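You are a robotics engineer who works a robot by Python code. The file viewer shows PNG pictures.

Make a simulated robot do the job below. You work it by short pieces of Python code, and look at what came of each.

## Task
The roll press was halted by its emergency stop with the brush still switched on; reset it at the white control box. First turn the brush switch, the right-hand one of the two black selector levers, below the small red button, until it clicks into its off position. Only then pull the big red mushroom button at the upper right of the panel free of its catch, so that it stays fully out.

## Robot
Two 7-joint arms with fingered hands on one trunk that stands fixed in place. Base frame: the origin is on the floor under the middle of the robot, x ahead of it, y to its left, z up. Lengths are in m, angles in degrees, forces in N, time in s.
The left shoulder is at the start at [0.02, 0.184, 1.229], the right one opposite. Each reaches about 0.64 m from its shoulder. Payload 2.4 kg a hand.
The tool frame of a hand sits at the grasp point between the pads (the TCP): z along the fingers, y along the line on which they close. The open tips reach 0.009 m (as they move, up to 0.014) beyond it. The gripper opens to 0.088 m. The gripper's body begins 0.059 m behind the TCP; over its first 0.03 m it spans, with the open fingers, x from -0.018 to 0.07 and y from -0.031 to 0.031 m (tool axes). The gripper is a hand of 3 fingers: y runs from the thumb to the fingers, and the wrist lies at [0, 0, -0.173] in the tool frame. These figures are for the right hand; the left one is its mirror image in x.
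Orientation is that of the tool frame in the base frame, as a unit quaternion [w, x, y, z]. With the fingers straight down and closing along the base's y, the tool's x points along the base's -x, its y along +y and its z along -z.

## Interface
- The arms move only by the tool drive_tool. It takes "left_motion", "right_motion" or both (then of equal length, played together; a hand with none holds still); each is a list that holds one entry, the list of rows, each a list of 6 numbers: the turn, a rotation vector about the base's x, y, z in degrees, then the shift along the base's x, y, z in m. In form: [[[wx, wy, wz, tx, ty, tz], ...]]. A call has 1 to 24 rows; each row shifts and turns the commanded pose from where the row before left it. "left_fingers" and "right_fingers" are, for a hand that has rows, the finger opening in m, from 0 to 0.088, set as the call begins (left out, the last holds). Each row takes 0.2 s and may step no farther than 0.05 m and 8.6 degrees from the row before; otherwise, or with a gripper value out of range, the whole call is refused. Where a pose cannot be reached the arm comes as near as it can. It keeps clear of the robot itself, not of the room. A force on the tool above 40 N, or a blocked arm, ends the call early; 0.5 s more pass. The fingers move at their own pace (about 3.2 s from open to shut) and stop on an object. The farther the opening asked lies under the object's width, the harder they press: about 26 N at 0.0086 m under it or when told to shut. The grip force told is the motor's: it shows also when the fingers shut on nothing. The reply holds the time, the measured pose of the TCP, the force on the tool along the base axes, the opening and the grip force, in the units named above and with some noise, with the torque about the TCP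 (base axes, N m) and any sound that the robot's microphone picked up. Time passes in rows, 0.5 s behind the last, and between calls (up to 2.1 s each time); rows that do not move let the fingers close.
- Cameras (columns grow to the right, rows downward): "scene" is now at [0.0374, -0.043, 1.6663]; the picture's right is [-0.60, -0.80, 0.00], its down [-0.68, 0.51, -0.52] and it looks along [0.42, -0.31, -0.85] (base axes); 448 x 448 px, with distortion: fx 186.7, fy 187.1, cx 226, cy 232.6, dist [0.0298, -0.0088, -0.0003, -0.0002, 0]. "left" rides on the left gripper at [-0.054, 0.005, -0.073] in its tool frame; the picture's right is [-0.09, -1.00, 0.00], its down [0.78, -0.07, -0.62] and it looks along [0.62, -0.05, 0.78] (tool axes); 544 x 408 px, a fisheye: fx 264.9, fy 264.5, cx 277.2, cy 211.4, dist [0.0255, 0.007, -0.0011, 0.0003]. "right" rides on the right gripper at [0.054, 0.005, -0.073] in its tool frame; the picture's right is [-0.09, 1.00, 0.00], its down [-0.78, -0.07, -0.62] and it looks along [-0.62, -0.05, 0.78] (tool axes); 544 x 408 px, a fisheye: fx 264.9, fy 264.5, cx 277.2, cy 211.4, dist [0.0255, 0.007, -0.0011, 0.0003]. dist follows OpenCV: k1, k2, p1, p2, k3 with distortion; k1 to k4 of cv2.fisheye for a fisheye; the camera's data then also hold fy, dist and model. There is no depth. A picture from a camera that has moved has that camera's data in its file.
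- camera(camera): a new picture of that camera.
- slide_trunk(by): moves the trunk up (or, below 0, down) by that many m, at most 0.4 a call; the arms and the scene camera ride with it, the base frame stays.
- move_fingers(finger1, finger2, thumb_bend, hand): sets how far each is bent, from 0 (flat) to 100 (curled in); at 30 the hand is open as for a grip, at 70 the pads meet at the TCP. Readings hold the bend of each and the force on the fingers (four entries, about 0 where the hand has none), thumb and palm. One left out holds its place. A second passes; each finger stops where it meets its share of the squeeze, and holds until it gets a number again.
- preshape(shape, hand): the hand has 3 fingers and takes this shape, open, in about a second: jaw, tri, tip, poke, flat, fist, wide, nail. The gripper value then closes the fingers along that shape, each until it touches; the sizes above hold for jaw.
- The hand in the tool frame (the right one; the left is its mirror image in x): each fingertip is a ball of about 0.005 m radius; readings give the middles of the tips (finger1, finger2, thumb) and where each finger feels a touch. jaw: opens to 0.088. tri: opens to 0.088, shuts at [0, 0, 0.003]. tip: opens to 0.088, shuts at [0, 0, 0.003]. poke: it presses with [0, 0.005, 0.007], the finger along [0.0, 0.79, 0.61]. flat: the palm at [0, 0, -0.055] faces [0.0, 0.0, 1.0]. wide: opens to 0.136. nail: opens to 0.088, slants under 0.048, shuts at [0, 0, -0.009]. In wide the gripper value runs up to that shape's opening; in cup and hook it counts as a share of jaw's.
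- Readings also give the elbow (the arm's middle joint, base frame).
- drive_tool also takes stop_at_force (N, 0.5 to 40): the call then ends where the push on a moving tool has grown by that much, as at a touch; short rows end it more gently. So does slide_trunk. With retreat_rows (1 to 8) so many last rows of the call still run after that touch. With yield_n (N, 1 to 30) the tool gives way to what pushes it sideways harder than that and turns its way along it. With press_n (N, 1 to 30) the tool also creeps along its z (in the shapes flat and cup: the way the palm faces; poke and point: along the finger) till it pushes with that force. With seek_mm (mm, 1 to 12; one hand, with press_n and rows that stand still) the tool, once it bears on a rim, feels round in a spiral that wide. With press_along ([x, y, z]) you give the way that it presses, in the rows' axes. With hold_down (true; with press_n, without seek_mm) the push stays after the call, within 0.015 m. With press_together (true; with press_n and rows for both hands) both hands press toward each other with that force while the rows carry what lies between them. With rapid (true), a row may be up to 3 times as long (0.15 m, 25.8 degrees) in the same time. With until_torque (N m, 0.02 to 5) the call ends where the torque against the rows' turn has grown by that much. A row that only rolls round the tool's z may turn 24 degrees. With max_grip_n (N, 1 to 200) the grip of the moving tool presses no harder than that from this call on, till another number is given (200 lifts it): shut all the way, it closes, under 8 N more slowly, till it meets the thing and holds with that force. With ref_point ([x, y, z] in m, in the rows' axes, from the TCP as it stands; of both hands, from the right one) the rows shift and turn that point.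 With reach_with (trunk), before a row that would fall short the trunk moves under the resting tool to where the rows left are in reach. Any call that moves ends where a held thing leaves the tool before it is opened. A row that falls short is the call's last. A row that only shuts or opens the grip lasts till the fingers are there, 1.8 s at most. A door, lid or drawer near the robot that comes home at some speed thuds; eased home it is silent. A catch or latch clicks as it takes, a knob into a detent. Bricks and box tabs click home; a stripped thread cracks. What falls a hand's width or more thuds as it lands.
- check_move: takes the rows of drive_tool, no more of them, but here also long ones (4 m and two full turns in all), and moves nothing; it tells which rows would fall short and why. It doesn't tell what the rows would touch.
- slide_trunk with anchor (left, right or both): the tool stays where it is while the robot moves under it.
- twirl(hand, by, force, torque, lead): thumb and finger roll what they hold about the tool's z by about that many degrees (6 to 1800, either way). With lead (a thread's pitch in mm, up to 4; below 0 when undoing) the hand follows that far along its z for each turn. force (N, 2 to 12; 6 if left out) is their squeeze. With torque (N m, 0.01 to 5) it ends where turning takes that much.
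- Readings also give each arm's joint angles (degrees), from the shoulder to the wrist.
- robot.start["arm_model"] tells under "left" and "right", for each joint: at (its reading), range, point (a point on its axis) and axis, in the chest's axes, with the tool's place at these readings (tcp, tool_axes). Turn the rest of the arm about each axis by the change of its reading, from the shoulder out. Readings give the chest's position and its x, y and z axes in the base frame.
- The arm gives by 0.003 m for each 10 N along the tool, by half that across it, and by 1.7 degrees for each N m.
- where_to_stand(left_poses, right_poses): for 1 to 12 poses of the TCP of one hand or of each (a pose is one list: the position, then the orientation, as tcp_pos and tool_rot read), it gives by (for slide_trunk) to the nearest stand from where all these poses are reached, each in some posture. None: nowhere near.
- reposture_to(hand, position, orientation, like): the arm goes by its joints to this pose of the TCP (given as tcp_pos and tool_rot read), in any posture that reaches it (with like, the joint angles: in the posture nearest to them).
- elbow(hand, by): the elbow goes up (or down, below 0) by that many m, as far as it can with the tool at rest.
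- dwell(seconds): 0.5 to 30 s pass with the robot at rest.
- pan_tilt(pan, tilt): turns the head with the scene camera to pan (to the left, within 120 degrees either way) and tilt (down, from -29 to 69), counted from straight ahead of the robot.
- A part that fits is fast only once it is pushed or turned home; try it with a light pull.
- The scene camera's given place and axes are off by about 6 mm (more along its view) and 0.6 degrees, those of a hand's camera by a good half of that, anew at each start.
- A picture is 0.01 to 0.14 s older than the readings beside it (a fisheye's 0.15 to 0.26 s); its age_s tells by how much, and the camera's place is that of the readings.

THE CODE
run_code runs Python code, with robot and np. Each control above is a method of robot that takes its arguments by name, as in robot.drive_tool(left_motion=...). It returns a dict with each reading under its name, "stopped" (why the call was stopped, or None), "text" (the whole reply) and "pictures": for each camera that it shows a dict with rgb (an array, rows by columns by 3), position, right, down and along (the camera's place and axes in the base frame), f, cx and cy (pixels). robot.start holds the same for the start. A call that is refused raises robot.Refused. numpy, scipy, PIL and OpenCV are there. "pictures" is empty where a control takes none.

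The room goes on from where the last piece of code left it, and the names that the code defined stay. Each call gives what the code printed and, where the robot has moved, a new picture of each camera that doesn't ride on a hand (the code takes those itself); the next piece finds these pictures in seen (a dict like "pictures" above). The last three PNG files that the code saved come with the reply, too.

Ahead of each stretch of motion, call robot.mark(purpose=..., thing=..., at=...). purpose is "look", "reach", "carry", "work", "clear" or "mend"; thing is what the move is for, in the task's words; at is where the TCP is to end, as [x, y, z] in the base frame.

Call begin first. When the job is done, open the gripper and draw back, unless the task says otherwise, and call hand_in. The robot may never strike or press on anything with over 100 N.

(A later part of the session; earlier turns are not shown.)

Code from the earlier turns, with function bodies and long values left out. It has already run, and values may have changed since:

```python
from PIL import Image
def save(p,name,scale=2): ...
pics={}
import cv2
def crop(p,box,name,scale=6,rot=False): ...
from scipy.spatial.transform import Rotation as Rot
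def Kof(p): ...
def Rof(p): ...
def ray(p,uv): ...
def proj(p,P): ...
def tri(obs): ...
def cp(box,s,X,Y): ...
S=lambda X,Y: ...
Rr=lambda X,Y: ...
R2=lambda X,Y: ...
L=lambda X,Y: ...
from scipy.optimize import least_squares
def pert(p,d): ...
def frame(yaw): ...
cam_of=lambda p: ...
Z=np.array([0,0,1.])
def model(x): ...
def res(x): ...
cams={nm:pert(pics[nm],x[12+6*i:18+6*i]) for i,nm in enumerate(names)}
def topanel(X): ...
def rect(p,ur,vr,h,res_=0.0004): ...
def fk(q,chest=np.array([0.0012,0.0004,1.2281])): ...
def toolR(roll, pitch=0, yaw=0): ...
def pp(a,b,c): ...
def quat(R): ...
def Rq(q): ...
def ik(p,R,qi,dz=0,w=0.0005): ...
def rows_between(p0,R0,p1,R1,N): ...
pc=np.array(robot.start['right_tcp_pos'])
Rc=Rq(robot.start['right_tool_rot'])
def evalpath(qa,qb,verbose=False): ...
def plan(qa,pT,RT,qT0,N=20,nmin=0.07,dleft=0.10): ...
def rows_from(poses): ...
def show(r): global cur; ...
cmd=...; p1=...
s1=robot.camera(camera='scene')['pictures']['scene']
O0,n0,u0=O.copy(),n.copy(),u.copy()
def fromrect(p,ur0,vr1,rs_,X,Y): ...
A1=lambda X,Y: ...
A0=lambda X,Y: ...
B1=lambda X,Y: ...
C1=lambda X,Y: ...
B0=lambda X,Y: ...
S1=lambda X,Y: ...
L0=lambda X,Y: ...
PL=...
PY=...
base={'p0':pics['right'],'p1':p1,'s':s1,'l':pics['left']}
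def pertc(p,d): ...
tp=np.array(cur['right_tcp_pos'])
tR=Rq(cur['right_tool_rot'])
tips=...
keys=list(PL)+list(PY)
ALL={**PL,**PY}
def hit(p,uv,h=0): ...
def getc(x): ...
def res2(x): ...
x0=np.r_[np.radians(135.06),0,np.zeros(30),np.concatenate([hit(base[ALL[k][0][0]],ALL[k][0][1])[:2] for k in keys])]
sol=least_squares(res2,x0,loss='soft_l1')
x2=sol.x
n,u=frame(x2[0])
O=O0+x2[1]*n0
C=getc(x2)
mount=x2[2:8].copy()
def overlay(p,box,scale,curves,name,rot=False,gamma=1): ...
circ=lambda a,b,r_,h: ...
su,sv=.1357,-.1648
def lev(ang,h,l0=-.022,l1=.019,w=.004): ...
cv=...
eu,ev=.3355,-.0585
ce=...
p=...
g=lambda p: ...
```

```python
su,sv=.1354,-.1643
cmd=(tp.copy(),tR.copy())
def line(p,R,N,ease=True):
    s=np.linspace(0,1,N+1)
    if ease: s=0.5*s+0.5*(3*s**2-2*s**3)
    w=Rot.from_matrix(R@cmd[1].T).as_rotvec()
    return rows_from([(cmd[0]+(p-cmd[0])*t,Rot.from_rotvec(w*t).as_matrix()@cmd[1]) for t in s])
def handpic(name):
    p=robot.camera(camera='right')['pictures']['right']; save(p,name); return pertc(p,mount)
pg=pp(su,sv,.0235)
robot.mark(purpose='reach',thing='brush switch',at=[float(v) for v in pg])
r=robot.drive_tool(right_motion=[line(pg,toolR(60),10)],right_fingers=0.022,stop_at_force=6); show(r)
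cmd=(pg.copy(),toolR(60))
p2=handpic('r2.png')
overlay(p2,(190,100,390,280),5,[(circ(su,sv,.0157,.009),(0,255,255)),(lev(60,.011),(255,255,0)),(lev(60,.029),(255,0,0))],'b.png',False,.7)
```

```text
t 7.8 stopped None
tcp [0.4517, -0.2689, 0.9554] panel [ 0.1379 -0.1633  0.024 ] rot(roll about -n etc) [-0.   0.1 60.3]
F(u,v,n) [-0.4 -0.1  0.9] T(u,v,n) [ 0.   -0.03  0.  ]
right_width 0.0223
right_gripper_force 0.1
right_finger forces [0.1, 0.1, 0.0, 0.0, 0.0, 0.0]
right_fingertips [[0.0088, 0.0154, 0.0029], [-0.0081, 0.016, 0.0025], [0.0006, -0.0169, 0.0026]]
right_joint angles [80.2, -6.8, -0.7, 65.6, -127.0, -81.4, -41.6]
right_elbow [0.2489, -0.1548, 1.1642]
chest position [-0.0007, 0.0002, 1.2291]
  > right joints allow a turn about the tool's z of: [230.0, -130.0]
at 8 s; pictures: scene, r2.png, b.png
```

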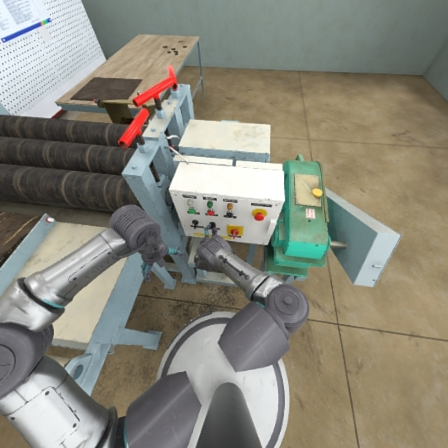

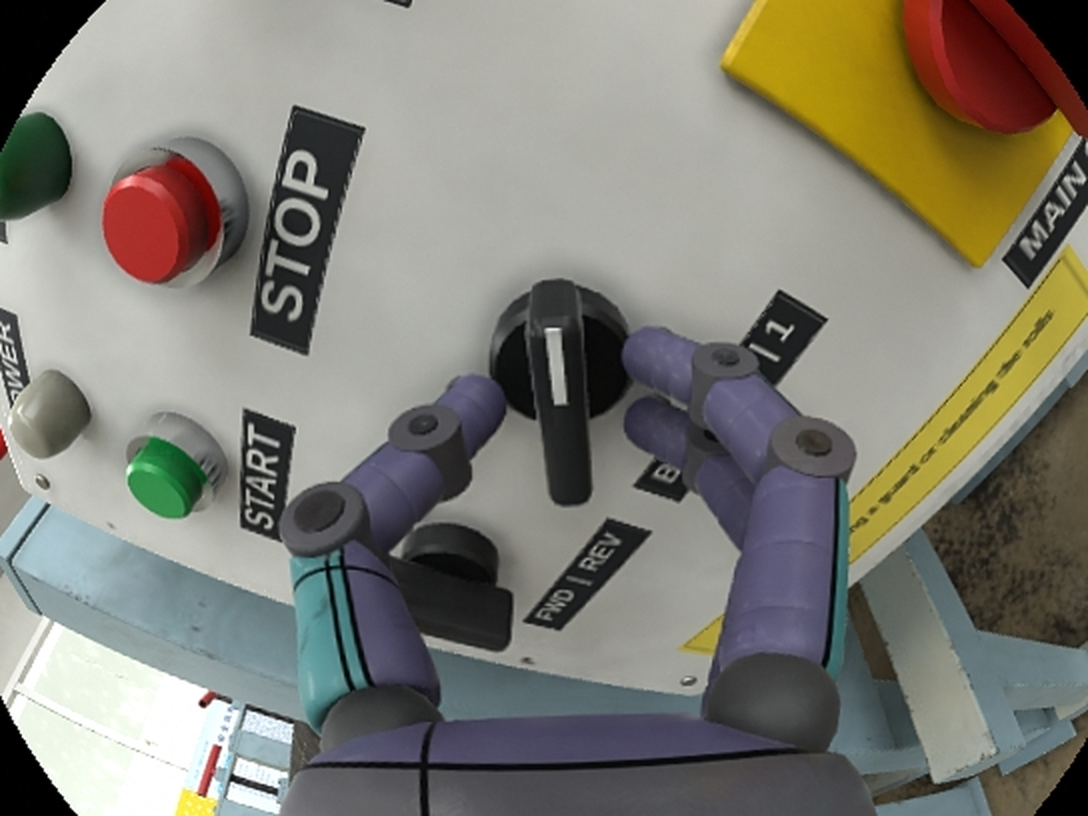

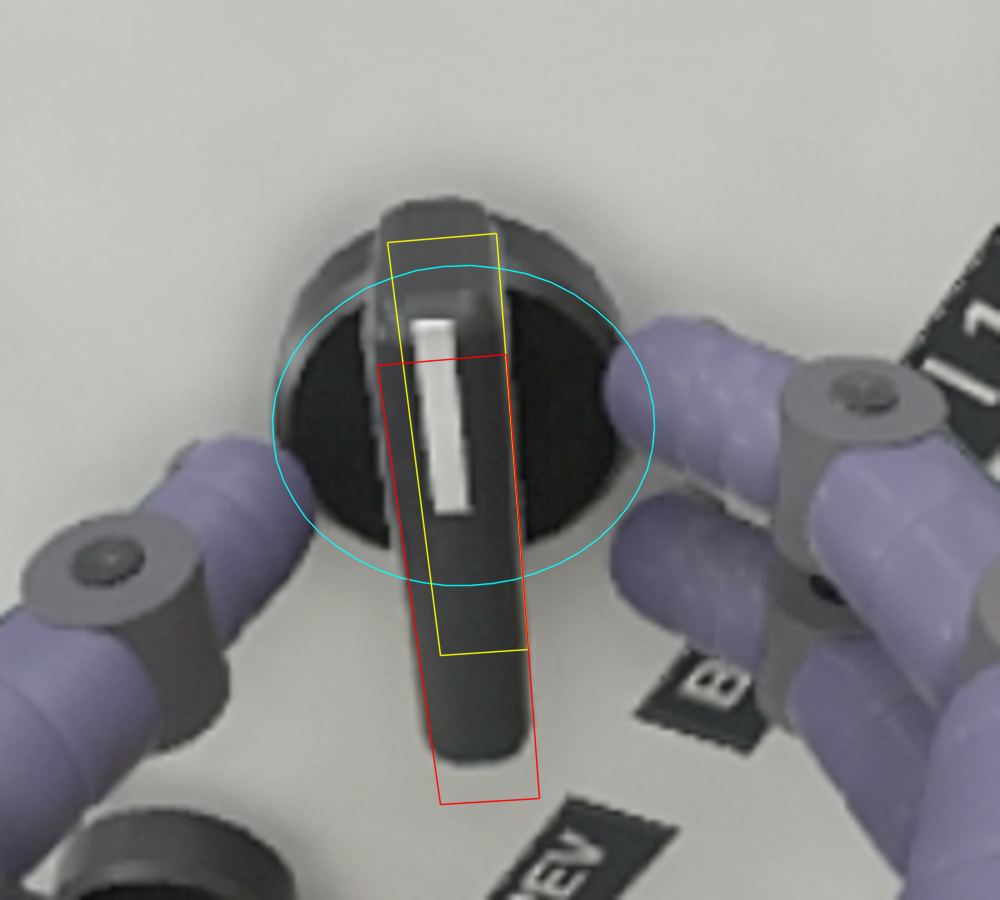

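```python
p2raw=robot.camera(camera='right')['pictures']['right']
tp2=np.array(cur['right_tcp_pos']);tR2=Rq(cur['right_tool_rot'])
print('cam in tool',tR2.T@(p2raw['position']-tp2))
p2=pertc(p2raw,mount)
Image.fromarray(rect(p2,(-.02,.30),(-.32,.02),0,0.0003)).save('a.png')
Image.fromarray(rect(C['p1'],(-.02,.30),(-.32,.02),0,0.0003)).save('b.png')
```

```text
cam in tool [ 0.05291575  0.00331224 -0.0730283 ]
at 8 s; pictures: a.png, b.png
```

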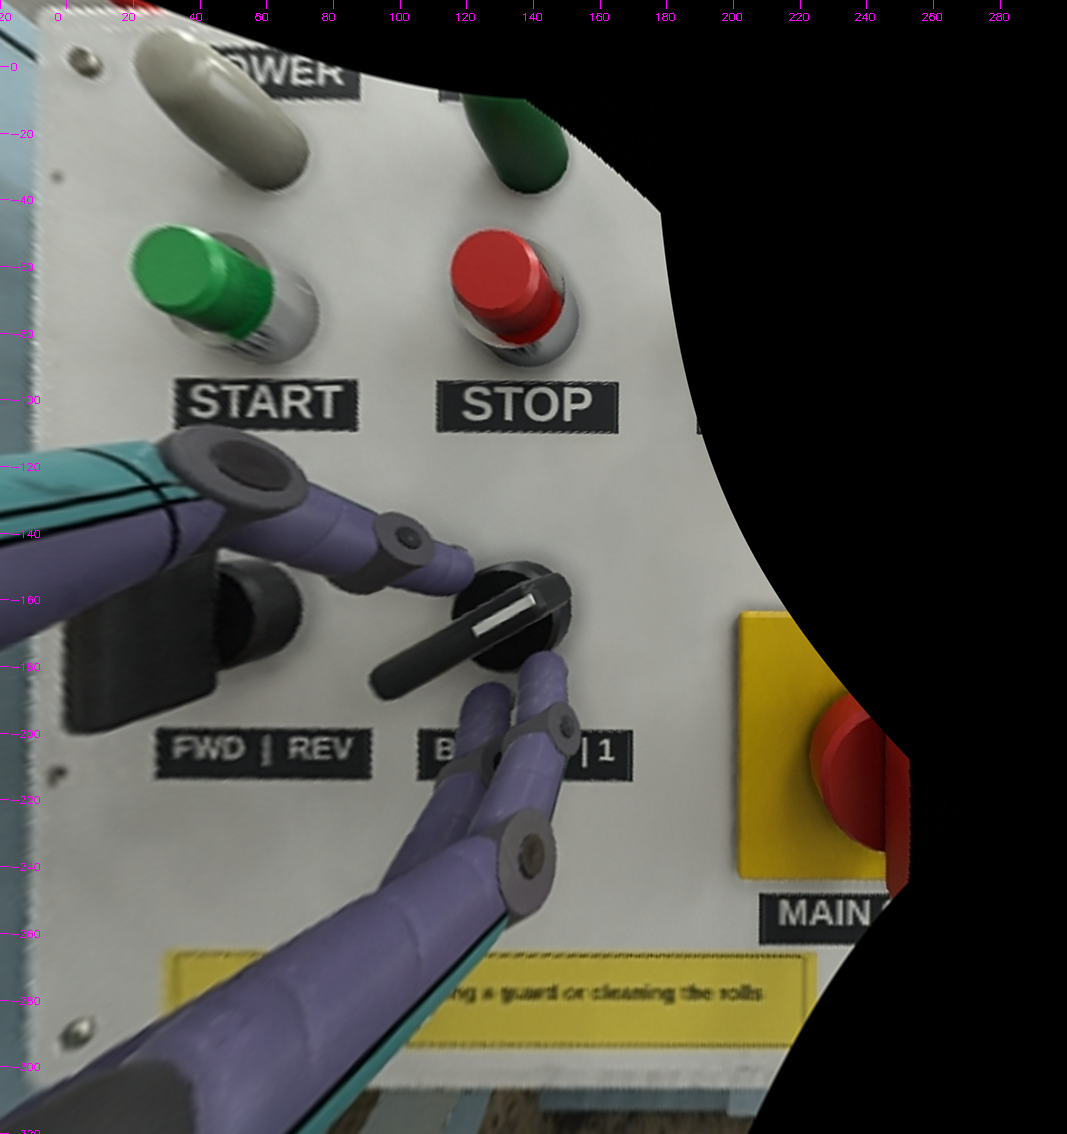

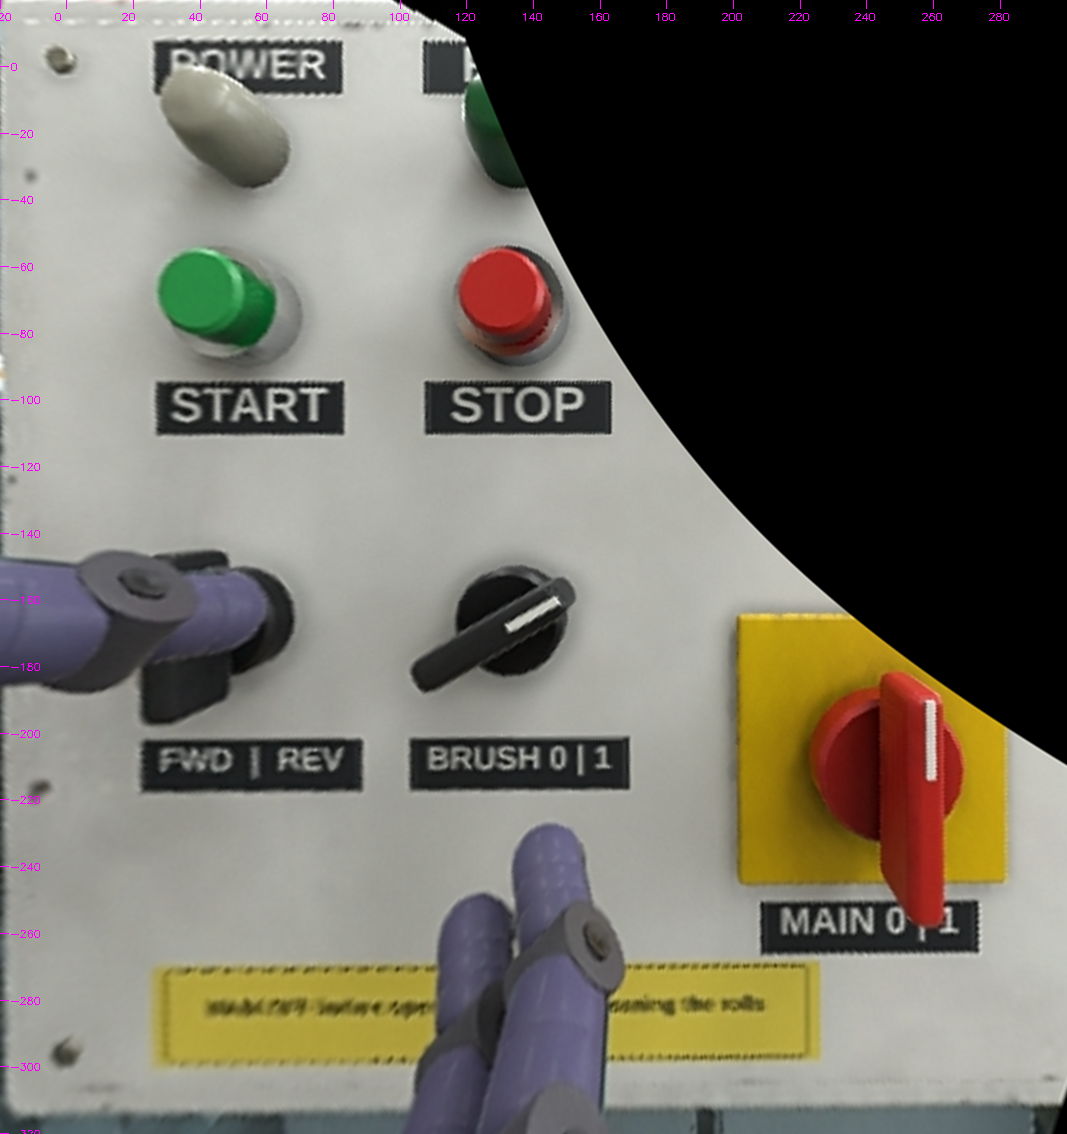

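```python
A2=lambda X,Y:('p2',tuple(proj(p2,pp(-.02+X*.0003,.02-Y*.0003,0))[0]))
A1b=lambda X,Y:('p1',tuple(proj(C['p1'],pp(-.02+X*.0003,.02-Y*.0003,0))[0]))
C2=lambda X,Y:('p2',cp((190,100),5,X,Y))
for k,xy in {'stopTR':(618,382),'stopBR':(618,433),'startTR':(357,380),'startBR':(357,431),'brTR':(632,730),'brBR':(632,781),'fwTR':(371,729),'fwBR':(371,779),'spot':(56,774),'ystTL':(164,950),'sBL':(80,1031),'sTL':(86,62)}.items(): PL[k].append(A2(*xy))
PY['yTL'].append(A2(740,612));PY['yBL'].append(A2(741,878))
PL['stopTL']=[A2(437,381),A1b(425,381)];PL['stopBL']=[A2(437,432),A1b(425,434)];PL['startTL']=[A2(175,379),A1b(157,381)]
PL['fwTL']=[A2(156,729),A1b(141,739)];PL['fwBL']=[A2(156,779),A1b(141,791)];PL['brTL']=[A2(418,729),A1b(410,738)];PL['brBL']=[A2(418,779),A1b(410,790)]
PL['spot2']=[A2(57,177),A1b(30,176)];PL['powBR']=[A2(360,100),A1b(342,94),PL['powBR'][1]]; PL.pop('powTR',None)
PL['ystTR']=[A2(816,953),A1b(819,961)]
base['p2']=p2raw
keys=list(PL)+list(PY); ALL={**PL,**PY}
tips2=[(tp2+tR2@np.array(t),C2(*uv)[1]) for t,uv in zip([[.008,.0157,.0027],[-.008,.0157,.0027],[0,-.0169,.0026]],[(677,388),(674,560),(245,505)])]
def getc(x):
    return {'p0':pert(pertc(base['p0'],x[2:8]),x[20:26]),'p1':pert(pertc(base['p1'],x[2:8]),x[26:32]),'p2':pert(pertc(base['p2'],x[2:8]),x[32:38]),'s':pert(base['s'],x[8:14]),'l':pert(base['l'],x[14:20])}
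def res3(x,wt=1.5,ps=.001):
    nn,uu=frame(x[0]);OO=O0+x[1]*n0;C=getc(x);r=[]
    for i,k in enumerate(keys):
        X=OO+x[38+2*i]*uu+x[39+2*i]*Z+(0.002 if k in PY else (0.001 if k in('sTL','sBL','sTR','sBR') else 0))*nn
        for c,uv in ALL[k]: r+=list((proj(C[c],X)[0]-uv)/0.4)
    for X,uv in tips: r+=list((proj(pertc(p1,x[2:8]),X)[0]-uv)/wt)
    for X,uv in tips2: r+=list((proj(pertc(p2raw,x[2:8]),X)[0]-uv)/wt)
    for i,s in ((2,.6),(8,1),(14,.6)): r+=list(x[i:i+3]/np.radians(.4*s))+list(x[i+3:i+6]/(.004*s))
    for i in (20,26): r+=list(x[i:i+3]/np.radians(.12))+list(x[i+3:i+6]/ps)
    r+=list(x[32:35]/np.radians(.05))+list(x[35:38]/.0002)
    return np.array(r)
x0=np.r_[np.radians(135.0),0,np.zeros(36),np.concatenate([hit(base[ALL[k][0][0]],ALL[k][0][1])[:2] for k in keys])]
sol=least_squares(res3,x0,loss='soft_l1');x3=sol.x
print(np.degrees(x3[0]),x3[1],np.degrees(x3[2:5]).round(2),x3[5:8].round(4),sol.cost); print(sol.fun.round(1))
print('pose corr',x3[20:38].reshape(3,6).round(4))
print(np.sqrt(np.diag(np.linalg.inv(sol.jac.T@sol.jac)))[:8])
n,u=frame(x3[0]);O=O0+x3[1]*n0;C=getc(x3);mount=x3[2:8].copy()
PP={k:x3[38+2*i:40+2*i] for i,k in enumerate(keys)}
print('label centre',(PP['brTL']+PP['brBR'])/2,(PP['stopTL']+PP['stopBR'])/2)
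for nm,a,b in [('mark top',C1(390,190),C2(433,321)),('mark bottom',C1(346,404),C2(454,512)),('tail',C1(286,750),C2(478,765))]:
    X,e=tri([(C['p1'],a[1]),(C['p2'],b[1])]);print(nm,topanel(X).round(4),e)
for h in (.006,.009,.012):
    E=np.array([hit(C['p2'],C2(*e)[1],h)[:2] for e in [(290,420),(310,345),(360,302),(520,293),(575,325),(610,465),(575,515),(530,543),(385,548),(325,505)]])
    s=least_squares(lambda c:np.hypot(*(E-c[:2]).T)-c[2],[.135,-.168,.015]);print(h,s.x.round(4),s.fun.round(4))
print('tcp',topanel(tp2).round(4),np.degrees(Rot.from_matrix(toolR(0).T@tR2).as_rotvec()).round(1))
```

```text
134.86023035983675 -0.001837851504644425 [-0.27 -0.27 -0.02] [-0.0009 -0.001  -0.0063] 34.173325814612454
[-0.5 -0.8 -0.  -0.   0.  -0.2  0.6  0.6  0.1 -0.6 -0.1  0.6 -0.5 -0.3  0.2  0.7 -0.   0.2  0.2  1.2  0.4 -0.1 -0.   0.3  0.1 -0.4 -0.7  0.2 -0.5 -0.4  0.3
 -0.1  0.2 -0.4 -0.5 -0.  -0.1  0.4 -0.2  0.4 -0.3  0.   0.1 -0.3  0.1 -0.1 -0.1  0.1 -0.1  0.2  0.3  0.5  0.6  0.3 -0.2 -0.4 -0.  -0.2  0.6  0.4  0.2  0.1
  0.3  0.1  0.4  0.4 -0.1 -0.2  0.1 -0.6  0.5  0.5  0.2  0.4  0.1  0.3 -0.1 -0.4  0.  -0.1  0.1  0.1 -0.2  0.2 -0.7 -0.5  0.2 -0.1  0.7  0.3 -0.5  0.7 -0.5
 -0.7  0.  -0.7 -0.3 -0.1  0.3  0.2 -0.   0.4  0.1 -0.4 -0.5 -0.5  0.4  0.7 -0.9 -0.2  1.   0.4 -0.6  0.1  0.8  0.1 -0.  -0.1  0.   0.1  0.2  0.3 -0.2 -0.3
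  0.1  0.6 -0.1 -0.6 -0.3 -0.3  0.3  0.4 -0.6 -0.6 -0.3  0.6 -1.6 -1.   0.5 -0.  -1.1  1.6 -1.2 -3.3  0.3  0.5  0.  -0.4 -0.   0.1  0.1 -0.1  0.2  0.1  0.7
 -0.9  0.8 -0.  -0.7 -1.1 -0.7 -0.7 -0.9  0.2  0.9 -0.   0.7  0.3  0.6  0.6 -1.1 -1.1 -0.1 -0.4 -0.4 -2.6  0.5 -0.9 -0.7 -0.3  0.1 -0.1 -1.5  0.3  0.4  0.6
 -0.1  0.5  0.3 -0.1 -0.9  0.1 -0.5  0.   5.1 -3.2 -1.   0.6 -2.6  0.5 -0.8  0.4  0.6 -0.1  0.3 -0.1]
pose corr [[ 0.0006 -0.0002 -0.0018  0.0001 -0.0005  0.    ]
 [ 0.0108 -0.0066 -0.002   0.0006 -0.0026  0.0005]
 [-0.0007  0.0003  0.0005 -0.      0.0001 -0.    ]]
[0.00383083 0.00110197 0.00255739 0.0024391  0.00254526 0.00043283 0.0003805  0.00115415]
label centre [ 0.13673528 -0.2076994 ] [ 0.13695333 -0.10055994]
mark top [ 0.1545 -0.1527  0.032 ] [0.0001, 0.0001]
mark bottom [ 0.1421 -0.1597  0.0319] [0.0001, 0.0001]
tail [ 0.1193 -0.1729  0.0305] [0.0002, 0.0002]
0.006 [ 0.133  -0.1642  0.0144] [-0.0002  0.0002  0.0002 -0.0002 -0.0001 -0.      0.0001  0.      0.0002 -0.0002]
0.009 [ 0.1347 -0.1634  0.0139] [-0.0002  0.0002  0.0002 -0.0001 -0.0001 -0.      0.0001  0.      0.0001 -0.0002]
0.012 [ 0.1365 -0.1626  0.0135] [-0.0002  0.0002  0.0002 -0.0001 -0.0001 -0.      0.0001  0.      0.0001 -0.0002]
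tcp [ 0.1379 -0.1633  0.0248] [-0.2  0.1 60.3]
at 8 s; pictures: none, as the robot has not moved
```

```python
su,sv=.1368,-.1628
cmd=(tp2.copy(),tR2.copy())
pg=pp(su,sv,.024)
robot.mark(purpose='reach',thing='brush switch',at=[float(v) for v in pg])
r=robot.drive_tool(right_motion=[line(pg,toolR(60),2)+[[0]*6]*3],right_fingers=0.0,max_grip_n=22); show(r)
cmd=(pg.copy(),toolR(60))
p3=handpic('r3.png')
```

```text
t 9.4 stopped None
tcp [0.4513, -0.269, 0.9555] panel [ 0.1382 -0.1632  0.0251] rot(roll about -n etc) [-0.2  0.1 60.3]
F(u,v,n) [-0.1  0.  -1.2] T(u,v,n) [-0.049 -0.02   0.021]
right_width 0.0061
right_gripper_force 21.9
right_finger forces [10.5, 10.6, 0.0, 0.1, 19.4, 0.0]
right_fingertips [[0.008, 0.0065, 0.0024], [-0.0071, 0.0069, 0.0029], [0.0002, -0.0068, 0.0001]]
right_joint angles [80.3, -6.8, -0.7, 66.0, -127.0, -81.5, -41.5]
right_elbow [0.2504, -0.1562, 1.1646]
chest position [-0.0005, -0.0001, 1.2291]
  > right_touch: [[0.0079, 0.005, 0.0026], [-0.0081, 0.0053, 0.0031], [0.0001, -0.0038, 0.0017]]
  > right joints allow a turn about the tool's z of: [230.0, -130.0]
at 9 s; pictures: scene, r3.png
```

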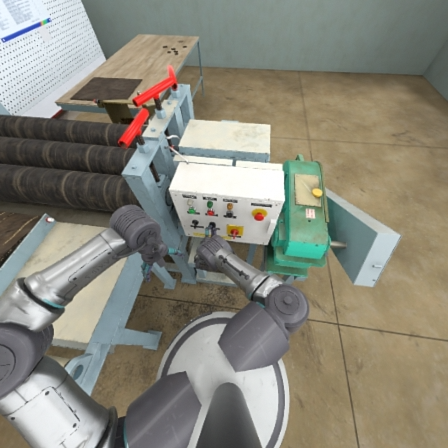

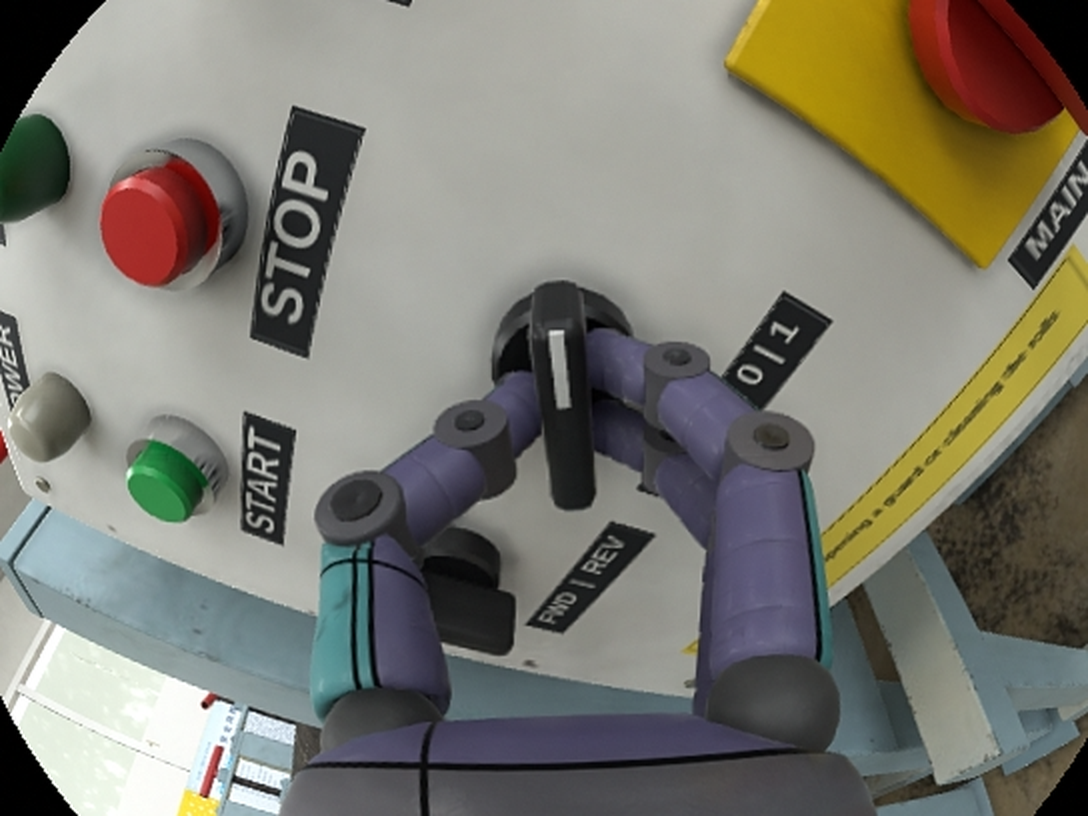

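```python
robot.mark(purpose='work',thing='brush switch',at=[float(v) for v in pg])
r=robot.drive_tool(right_motion=[line(pg,toolR(0),11)],until_torque=0.6); show(r)
cmd=(pg.copy(),toolR(0))
p4=handpic('r4.png')
Image.fromarray(rect(p4,(.02,.24),(-.26,-.08),0.031,0.00024)).save('a.png')
```

```text
t 11.9 stopped None
tcp [0.4521, -0.2685, 0.9559] panel [ 0.1373 -0.1628  0.0249] rot(roll about -n etc) [-0.5 -0.   0.3]
F(u,v,n) [-0.5 -0.4  0.5] T(u,v,n) [ 0.   -0.01  0.  ]
right_width 0.0057
right_gripper_force 22.2
right_finger forces [10.7, 11.3, 0.1, 0.0, 21.4, 0.1]
right_fingertips [[0.008, 0.0065, 0.0024], [-0.0071, 0.0069, 0.0029], [0.0002, -0.0068, 0.0001]]
right_joint angles [79.8, -12.1, -9.5, 65.5, -118.8, -76.5, -98.7]
right_elbow [0.245, -0.1371, 1.1648]
chest position [-0.001, 0.0002, 1.2288]
  > right_touch: [[0.0081, 0.0049, 0.0036], [-0.0089, 0.004, 0.0032], [-0.0003, -0.0039, 0.0019]]
  > right joints allow a turn about the tool's z of: [290.0, -70.0]
  > heard: click
at 12 s; pictures: scene, r4.png, a.png
```

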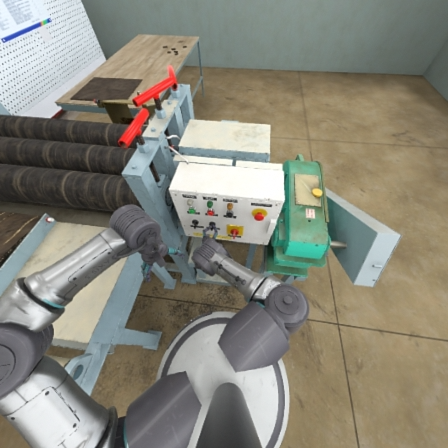

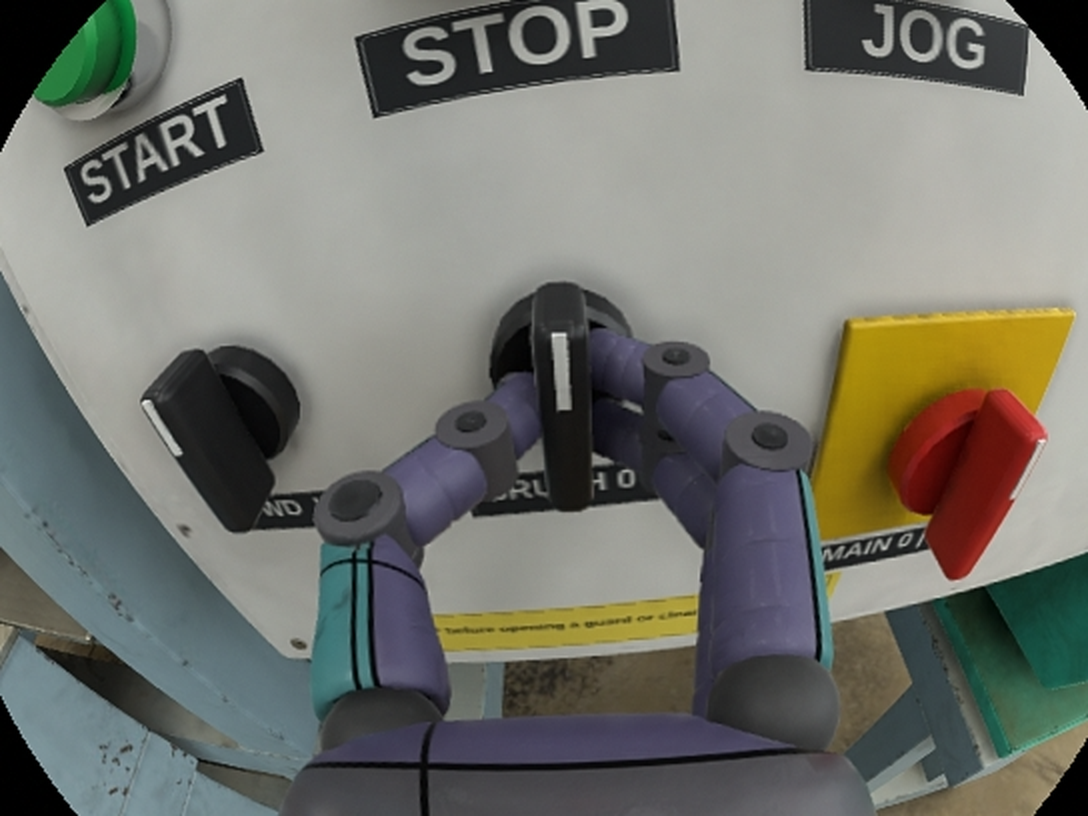

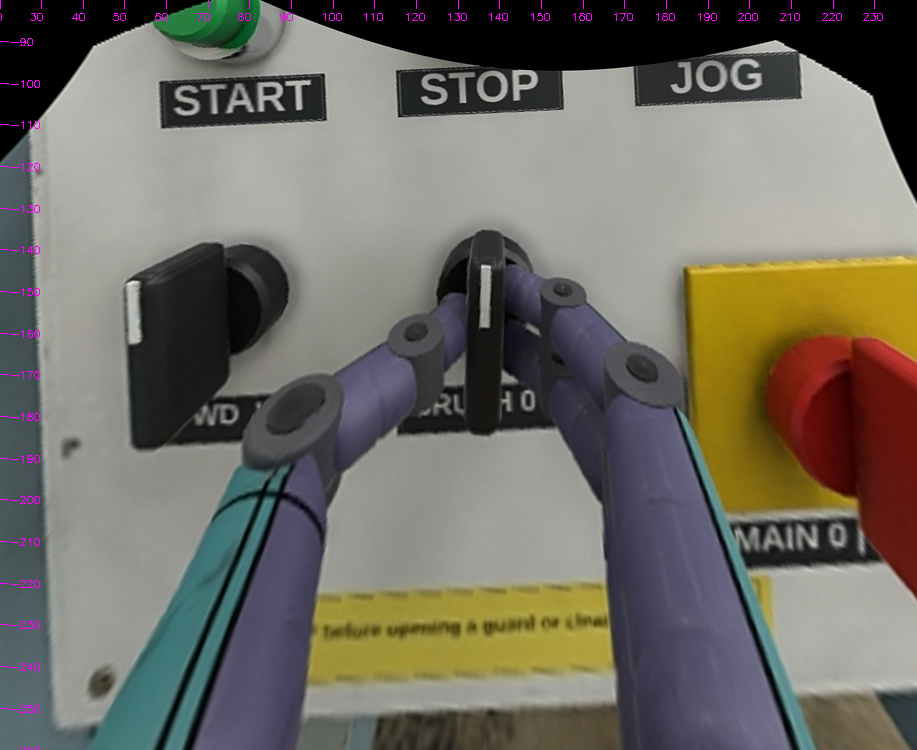

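```python
# e-stop centre from first view, in the refined frame
Eb=lambda X,Y:cp((110,135),12,960-X,960-Y)
E=np.array([hit(C['p0'],Eb(*e),.001)[:2] for e in [(195,360),(215,268),(265,220),(530,218),(640,280),(725,375),(763,500),(735,600),(660,650),(590,660),(228,440)]])
s=least_squares(lambda c:np.hypot(*(E-c[:2]).T)-c[2],[.335,-.058,.03]);print(s.x.round(4),s.fun.round(4))
eu,ev=s.x[:2]
def bez(Ps,N):
    from scipy.special import comb
    Ps=np.array(Ps);k=len(Ps)-1;t=np.linspace(0,1,400)
    X=sum(comb(k,i)*np.outer(t**i*(1-t)**(k-i),Ps[i]) for i in range(k+1))
    L=np.r_[0,np.cumsum(np.linalg.norm(np.diff(X,axis=0),axis=1))];s=np.linspace(0,1,N+1);s=.3*s+.7*(3*s**2-2*s**3)
    return np.array([np.interp(s*L[-1],L,X[:,j]) for j in range(3)]).T
pb=pp(su,sv,.052)
rows1=[[0]*6]*3+line(pb,toolR(0),3)
path=bez([pb,pp(su+.01,sv+.01,.085),pp(eu-.04,ev,.09),pp(eu,ev,.062)],12)
rows2=rows_from([(p,toolR(0)) for p in path])
print([topanel(p).round(3) for p in path])
print(robot.check_move(right_motion=[rows1+rows2])['text'])
robot.mark(purpose='clear',thing='brush switch',at=[float(v) for v in pb])
r=robot.drive_tool(right_motion=[rows1],right_fingers=0.056); show(r)
cmd=(pb.copy(),toolR(0))
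p5=handpic('r5.png')
```

```text
[ 0.3373 -0.0559  0.0318] [ 0.0003  0.0002  0.      0.0001  0.0002 -0.0002 -0.0007  0.0001  0.0004  0.0002 -0.0008]
[array([ 0.137, -0.163,  0.052]), array([ 0.141, -0.159,  0.059]), array([ 0.152, -0.152,  0.066]), array([ 0.168, -0.141,  0.072]), array([ 0.187, -0.129,  0.076]), array([ 0.209, -0.116,  0.079]), array([ 0.231, -0.102,  0.08 ]), array([ 0.255, -0.089,  0.08 ]), array([ 0.277, -0.078,  0.079]), array([ 0.298, -0.068,  0.076]), array([ 0.316, -0.061,  0.072]), array([ 0.329, -0.057,  0.067]), array([ 0.337, -0.056,  0.062])]
every row is in reach
right fingertips at the last pose, as now bent (base frame): [[0.281, -0.389, 1.071], [0.281, -0.389, 1.055], [0.289, -0.378, 1.063]]
t 14.9 stopped None
tcp [0.4345, -0.2489, 0.9579] panel [ 0.1359 -0.1608  0.0512] rot(roll about -n etc) [-0.3 -0.  -0.1]
F(u,v,n) [0.  0.2 0.1] T(u,v,n) [-0.014  0.01  -0.028]
right_width 0.0549
right_gripper_force 0.1
right_finger forces [0.0, 0.0, 0.1, 0.0, 0.1, 0.0]
right_fingertips [[0.0075, 0.0326, 0.0039], [-0.0076, 0.0331, 0.0034], [0.0003, -0.0345, 0.0029]]
right_joint angles [81.8, -12.4, -2.9, 71.7, -121.3, -83.6, -98.4]
right_elbow [0.2504, -0.1326, 1.1701]
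chest position [-0.0008, 0.0004, 1.229]
  > right joints allow a turn about the tool's z of: [290.0, -70.0]
at 15 s; pictures: scene, r5.png
```

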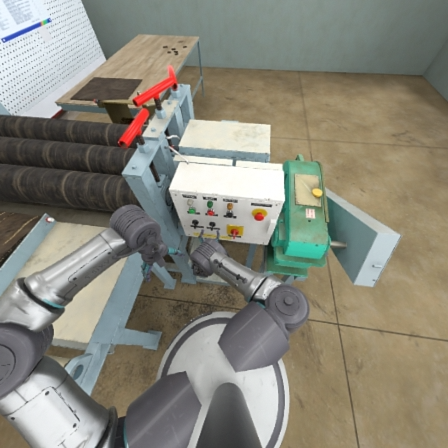

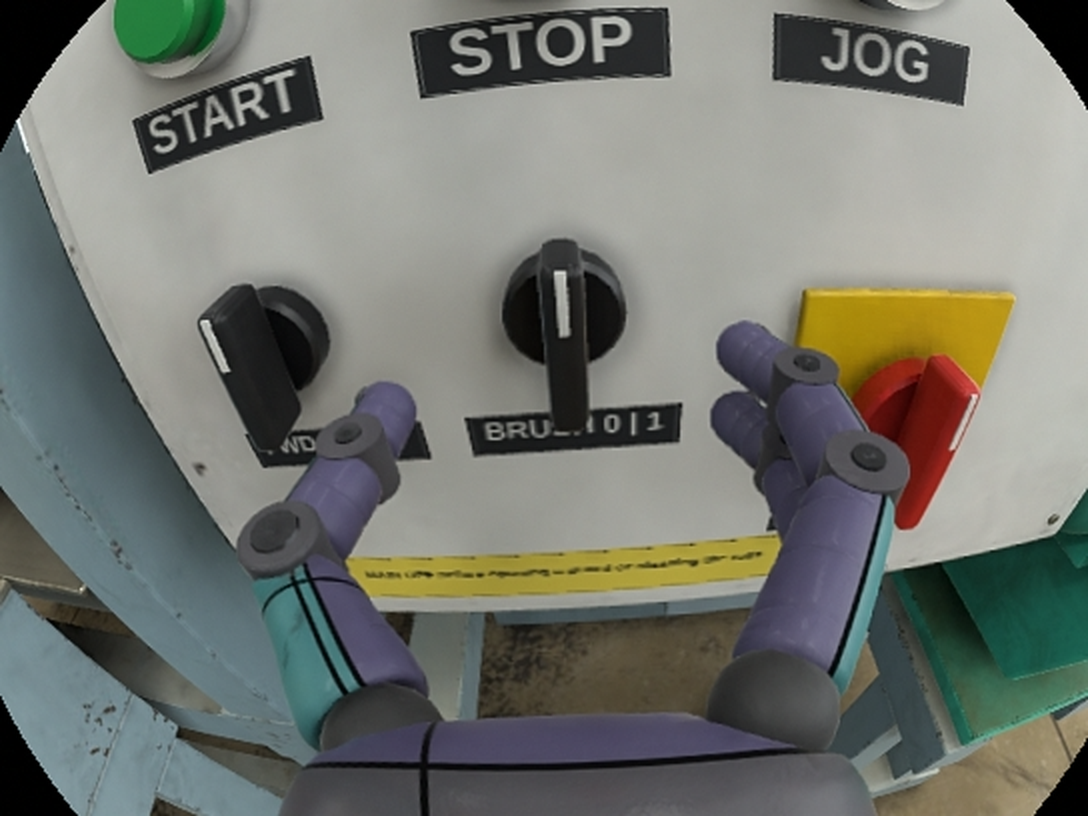

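```python
robot.mark(purpose='reach',thing='big red mushroom button',at=[float(v) for v in path[-1]])
r=robot.drive_tool(right_motion=[rows2],right_fingers=0.056); show(r)
cmd=(path[-1].copy(),toolR(0))
p6=handpic('r6.png')
ce=[(circ(eu,ev,.0315,0.001),(0,255,0)),(circ(eu,ev,.02,.017),(0,255,255)),(circ(eu,ev,.02,.023),(0,0,255))]
overlay(p6,(190,60,390,240),5,ce,'b.png')
```

```text
t 17.6 stopped None
tcp [0.2845, -0.3834, 1.0637] panel [ 0.3371 -0.055   0.0616] rot(roll about -n etc) [-0.3 -0.  -0.2]
F(u,v,n) [ 0.9 -0.2  0.8] T(u,v,n) [-0.021  0.02   0.021]
right_width 0.0552
right_gripper_force 0.0
right_finger forces [0.0, 0.0, 0.0, 0.1, 0.0, 0.0]
right_fingertips [[0.0075, 0.0326, 0.0039], [-0.0076, 0.0331, 0.0034], [0.0003, -0.0345, 0.0029]]
right_joint angles [99.5, -5.1, -24.4, 133.4, -138.7, -97.0, -50.3]
right_elbow [0.2585, -0.1764, 1.2459]
chest position [-0.0007, 0.0001, 1.2288]
  > right joints allow a turn about the tool's z of: [250.0, -30.0]
at 18 s; pictures: scene, r6.png, b.png
```

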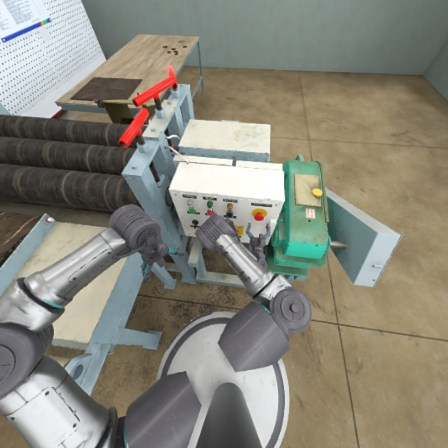

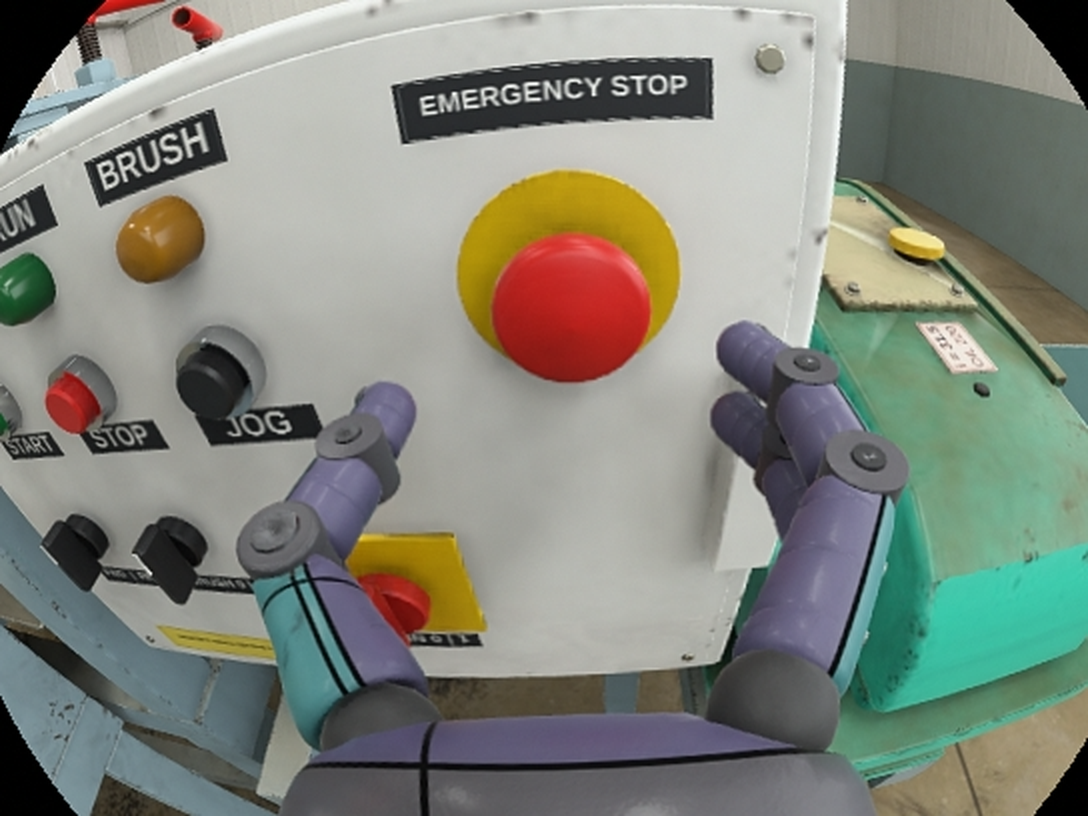

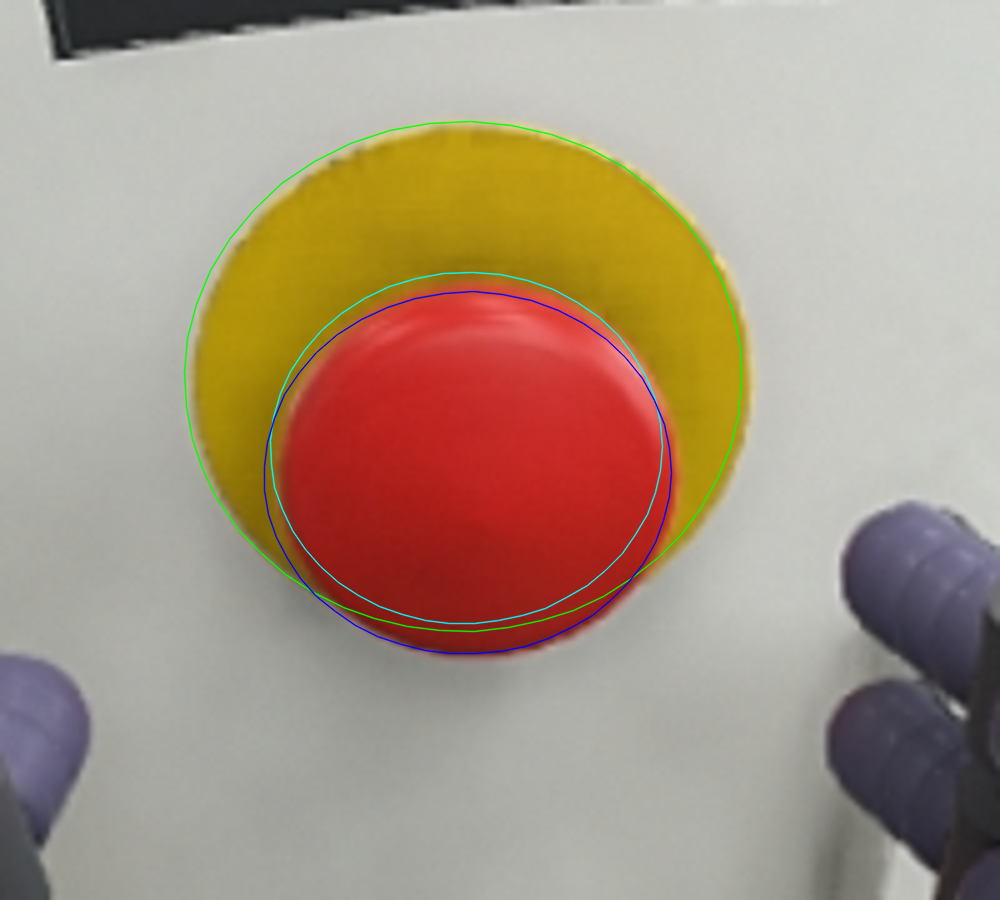

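```python
p6=pertc(robot.camera(camera='right')['pictures']['right'],mount)
s6=robot.camera(camera='scene')['pictures']['scene']
def blob(p,kind,center):
    a=cv2.resize(p['rgb'],None,fx=4,fy=4,interpolation=cv2.INTER_CUBIC).astype(float)
    R_,G,B=a[...,0],a[...,1],a[...,2]
    red=(R_>1.75*G)&(R_>80); yel=(G>1.9*B)&(R_>80)&~red
    m=red if kind=='red' else (red|yel)
    m=cv2.morphologyEx(m.astype(np.uint8),cv2.MORPH_CLOSE,np.ones((5,5)))
    cs,_=cv2.findContours(m,cv2.RETR_EXTERNAL,cv2.CHAIN_APPROX_NONE); c0=(proj(p,center)[0]+.5)*4
    c=max(cs,key=lambda c:cv2.pointPolygonTest(c,tuple(map(float,c0)),True))
    return (c[::6,0]+.5)/4-.5
def fitc(p,pts,h):
    E=np.array([hit(p,tuple(e),h)[:2] for e in pts])
    s=least_squares(lambda c:np.hypot(*(E-c[:2]).T)-c[2],[eu,ev,.025],loss='cauchy',f_scale=.0003); return s.x.round(4),np.median(abs(s.fun)).round(5)
print('disc',fitc(p6,blob(p6,'y',pp(eu,ev,.02)),.001))
for h in (.018,.021,.024): print(h,fitc(p6,blob(p6,'red',pp(eu,ev,.02)),h))
```

```text
disc (array([ 0.3383, -0.0565,  0.0313]), np.float64(8e-05))
0.018 (array([ 0.3383, -0.0583,  0.021 ]), np.float64(0.00035))
0.021 (array([ 0.3383, -0.0568,  0.0205]), np.float64(0.00034))
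0.024 (array([ 0.3383, -0.0553,  0.02  ]), np.float64(0.00033))
at 18 s; pictures: none, as the robot has not moved
```

```python
eu,ev=.3383,-.0565
pe=pp(eu,ev-.0004,.0155)
robot.mark(purpose='reach',thing='big red mushroom button',at=[float(v) for v in pe])
r=robot.drive_tool(right_motion=[line(pe,toolR(0),8)],stop_at_force=5); show(r)
cmd=(pe.copy(),toolR(0))
p7=handpic('r7.png')
print('disc',fitc(p7,blob(p7,'y',pp(eu,ev,.02)),.001))
for h in (.018,.021,.024): print(h,fitc(p7,blob(p7,'red',pp(eu,ev,.02)),h))
```

```text
t 20.0 stopped None
tcp [0.3158, -0.4166, 1.0614] panel [ 0.3384 -0.0573  0.016 ] rot(roll about -n etc) [-0.3 -0.  -0.2]
F(u,v,n) [-0.6 -0.1 -0.5] T(u,v,n) [ 0.021  0.01  -0.007]
right_width 0.0552
right_gripper_force 0.0
right_finger forces [0.0, 0.1, 0.1, 0.1, 0.1, 0.1]
right_fingertips [[0.0075, 0.0326, 0.0039], [-0.0076, 0.0331, 0.0034], [0.0003, -0.0345, 0.0029]]
right_joint angles [99.6, -2.3, -30.5, 123.4, -144.6, -88.1, -53.2]
right_elbow [0.2597, -0.189, 1.2449]
chest position [-0.0007, 0.0002, 1.2288]
  > right joints allow a turn about the tool's z of: [250.0, -140.0]
disc (array([ 0.3377, -0.0582,  0.0319]), np.float64(9e-05))
0.018 (array([ 0.3374, -0.0614,  0.023 ]), np.float64(0.00044))
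0.021 (array([ 0.3377, -0.0601,  0.0211]), np.float64(0.00044))
0.024 (array([ 0.3377, -0.0565,  0.0211]), np.float64(0.00041))
at 20 s; pictures: scene, r7.png
```

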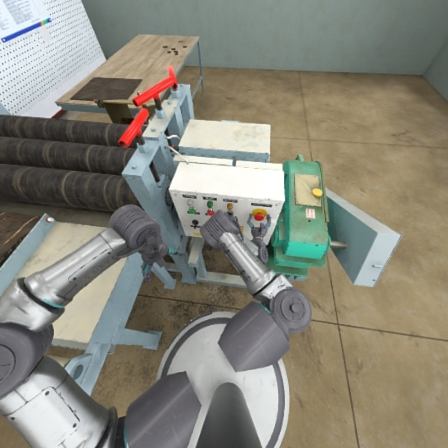

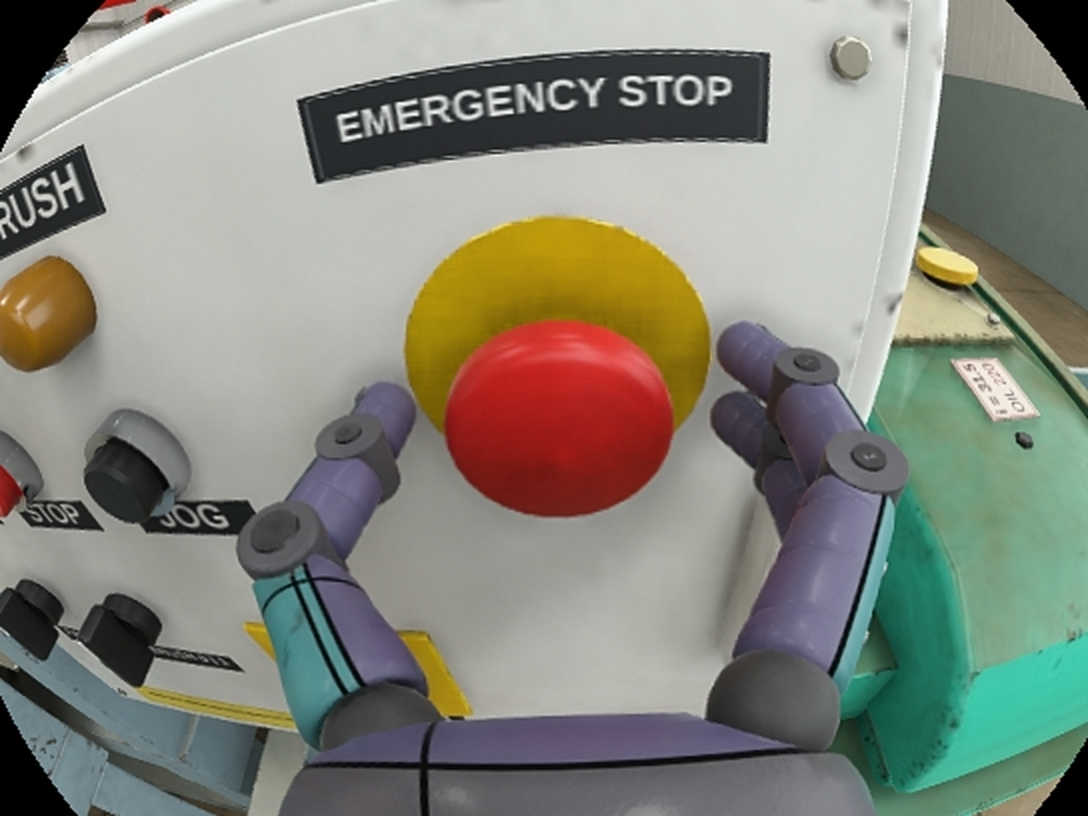

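```python
p7=pertc(robot.camera(camera='right')['pictures']['right'],mount)
robot.mark(purpose='reach',thing='big red mushroom button',at=[float(v) for v in pe])
r=robot.drive_tool(right_motion=[[[0]*6]*5],right_fingers=0.02,max_grip_n=24); show(r)
p8=handpic('r8.png')
```

```text
t 22.0 stopped None
tcp [0.3196, -0.4168, 1.0622] panel [ 0.3358 -0.0565  0.0132] rot(roll about -n etc) [ 0.1  0.1 -0.1]
F(u,v,n) [-4.6  1.8 -8. ] T(u,v,n) [ 0.007  0.16  -0.007]
right_width 0.0288
right_gripper_force 24.0
right_finger forces [9.1, 10.4, 0.1, 0.1, 22.7, 0.0]
right_fingertips [[0.0086, 0.0144, 0.0021], [-0.0082, 0.0162, 0.0018], [0.0005, -0.0191, 0.0013]]
right_joint angles [99.6, -2.2, -30.8, 122.8, -145.1, -87.8, -53.3]
right_elbow [0.2597, -0.189, 1.2449]
chest position [0.0025, -0.0012, 1.2284]
  > right_touch: [[0.0072, 0.0194, -0.0048], [-0.0071, 0.0198, -0.0054], [0.0002, -0.0193, -0.0042]]
  > right joints allow a turn about the tool's z of: [250.0, -140.0]
at 22 s; pictures: scene, r8.png
```

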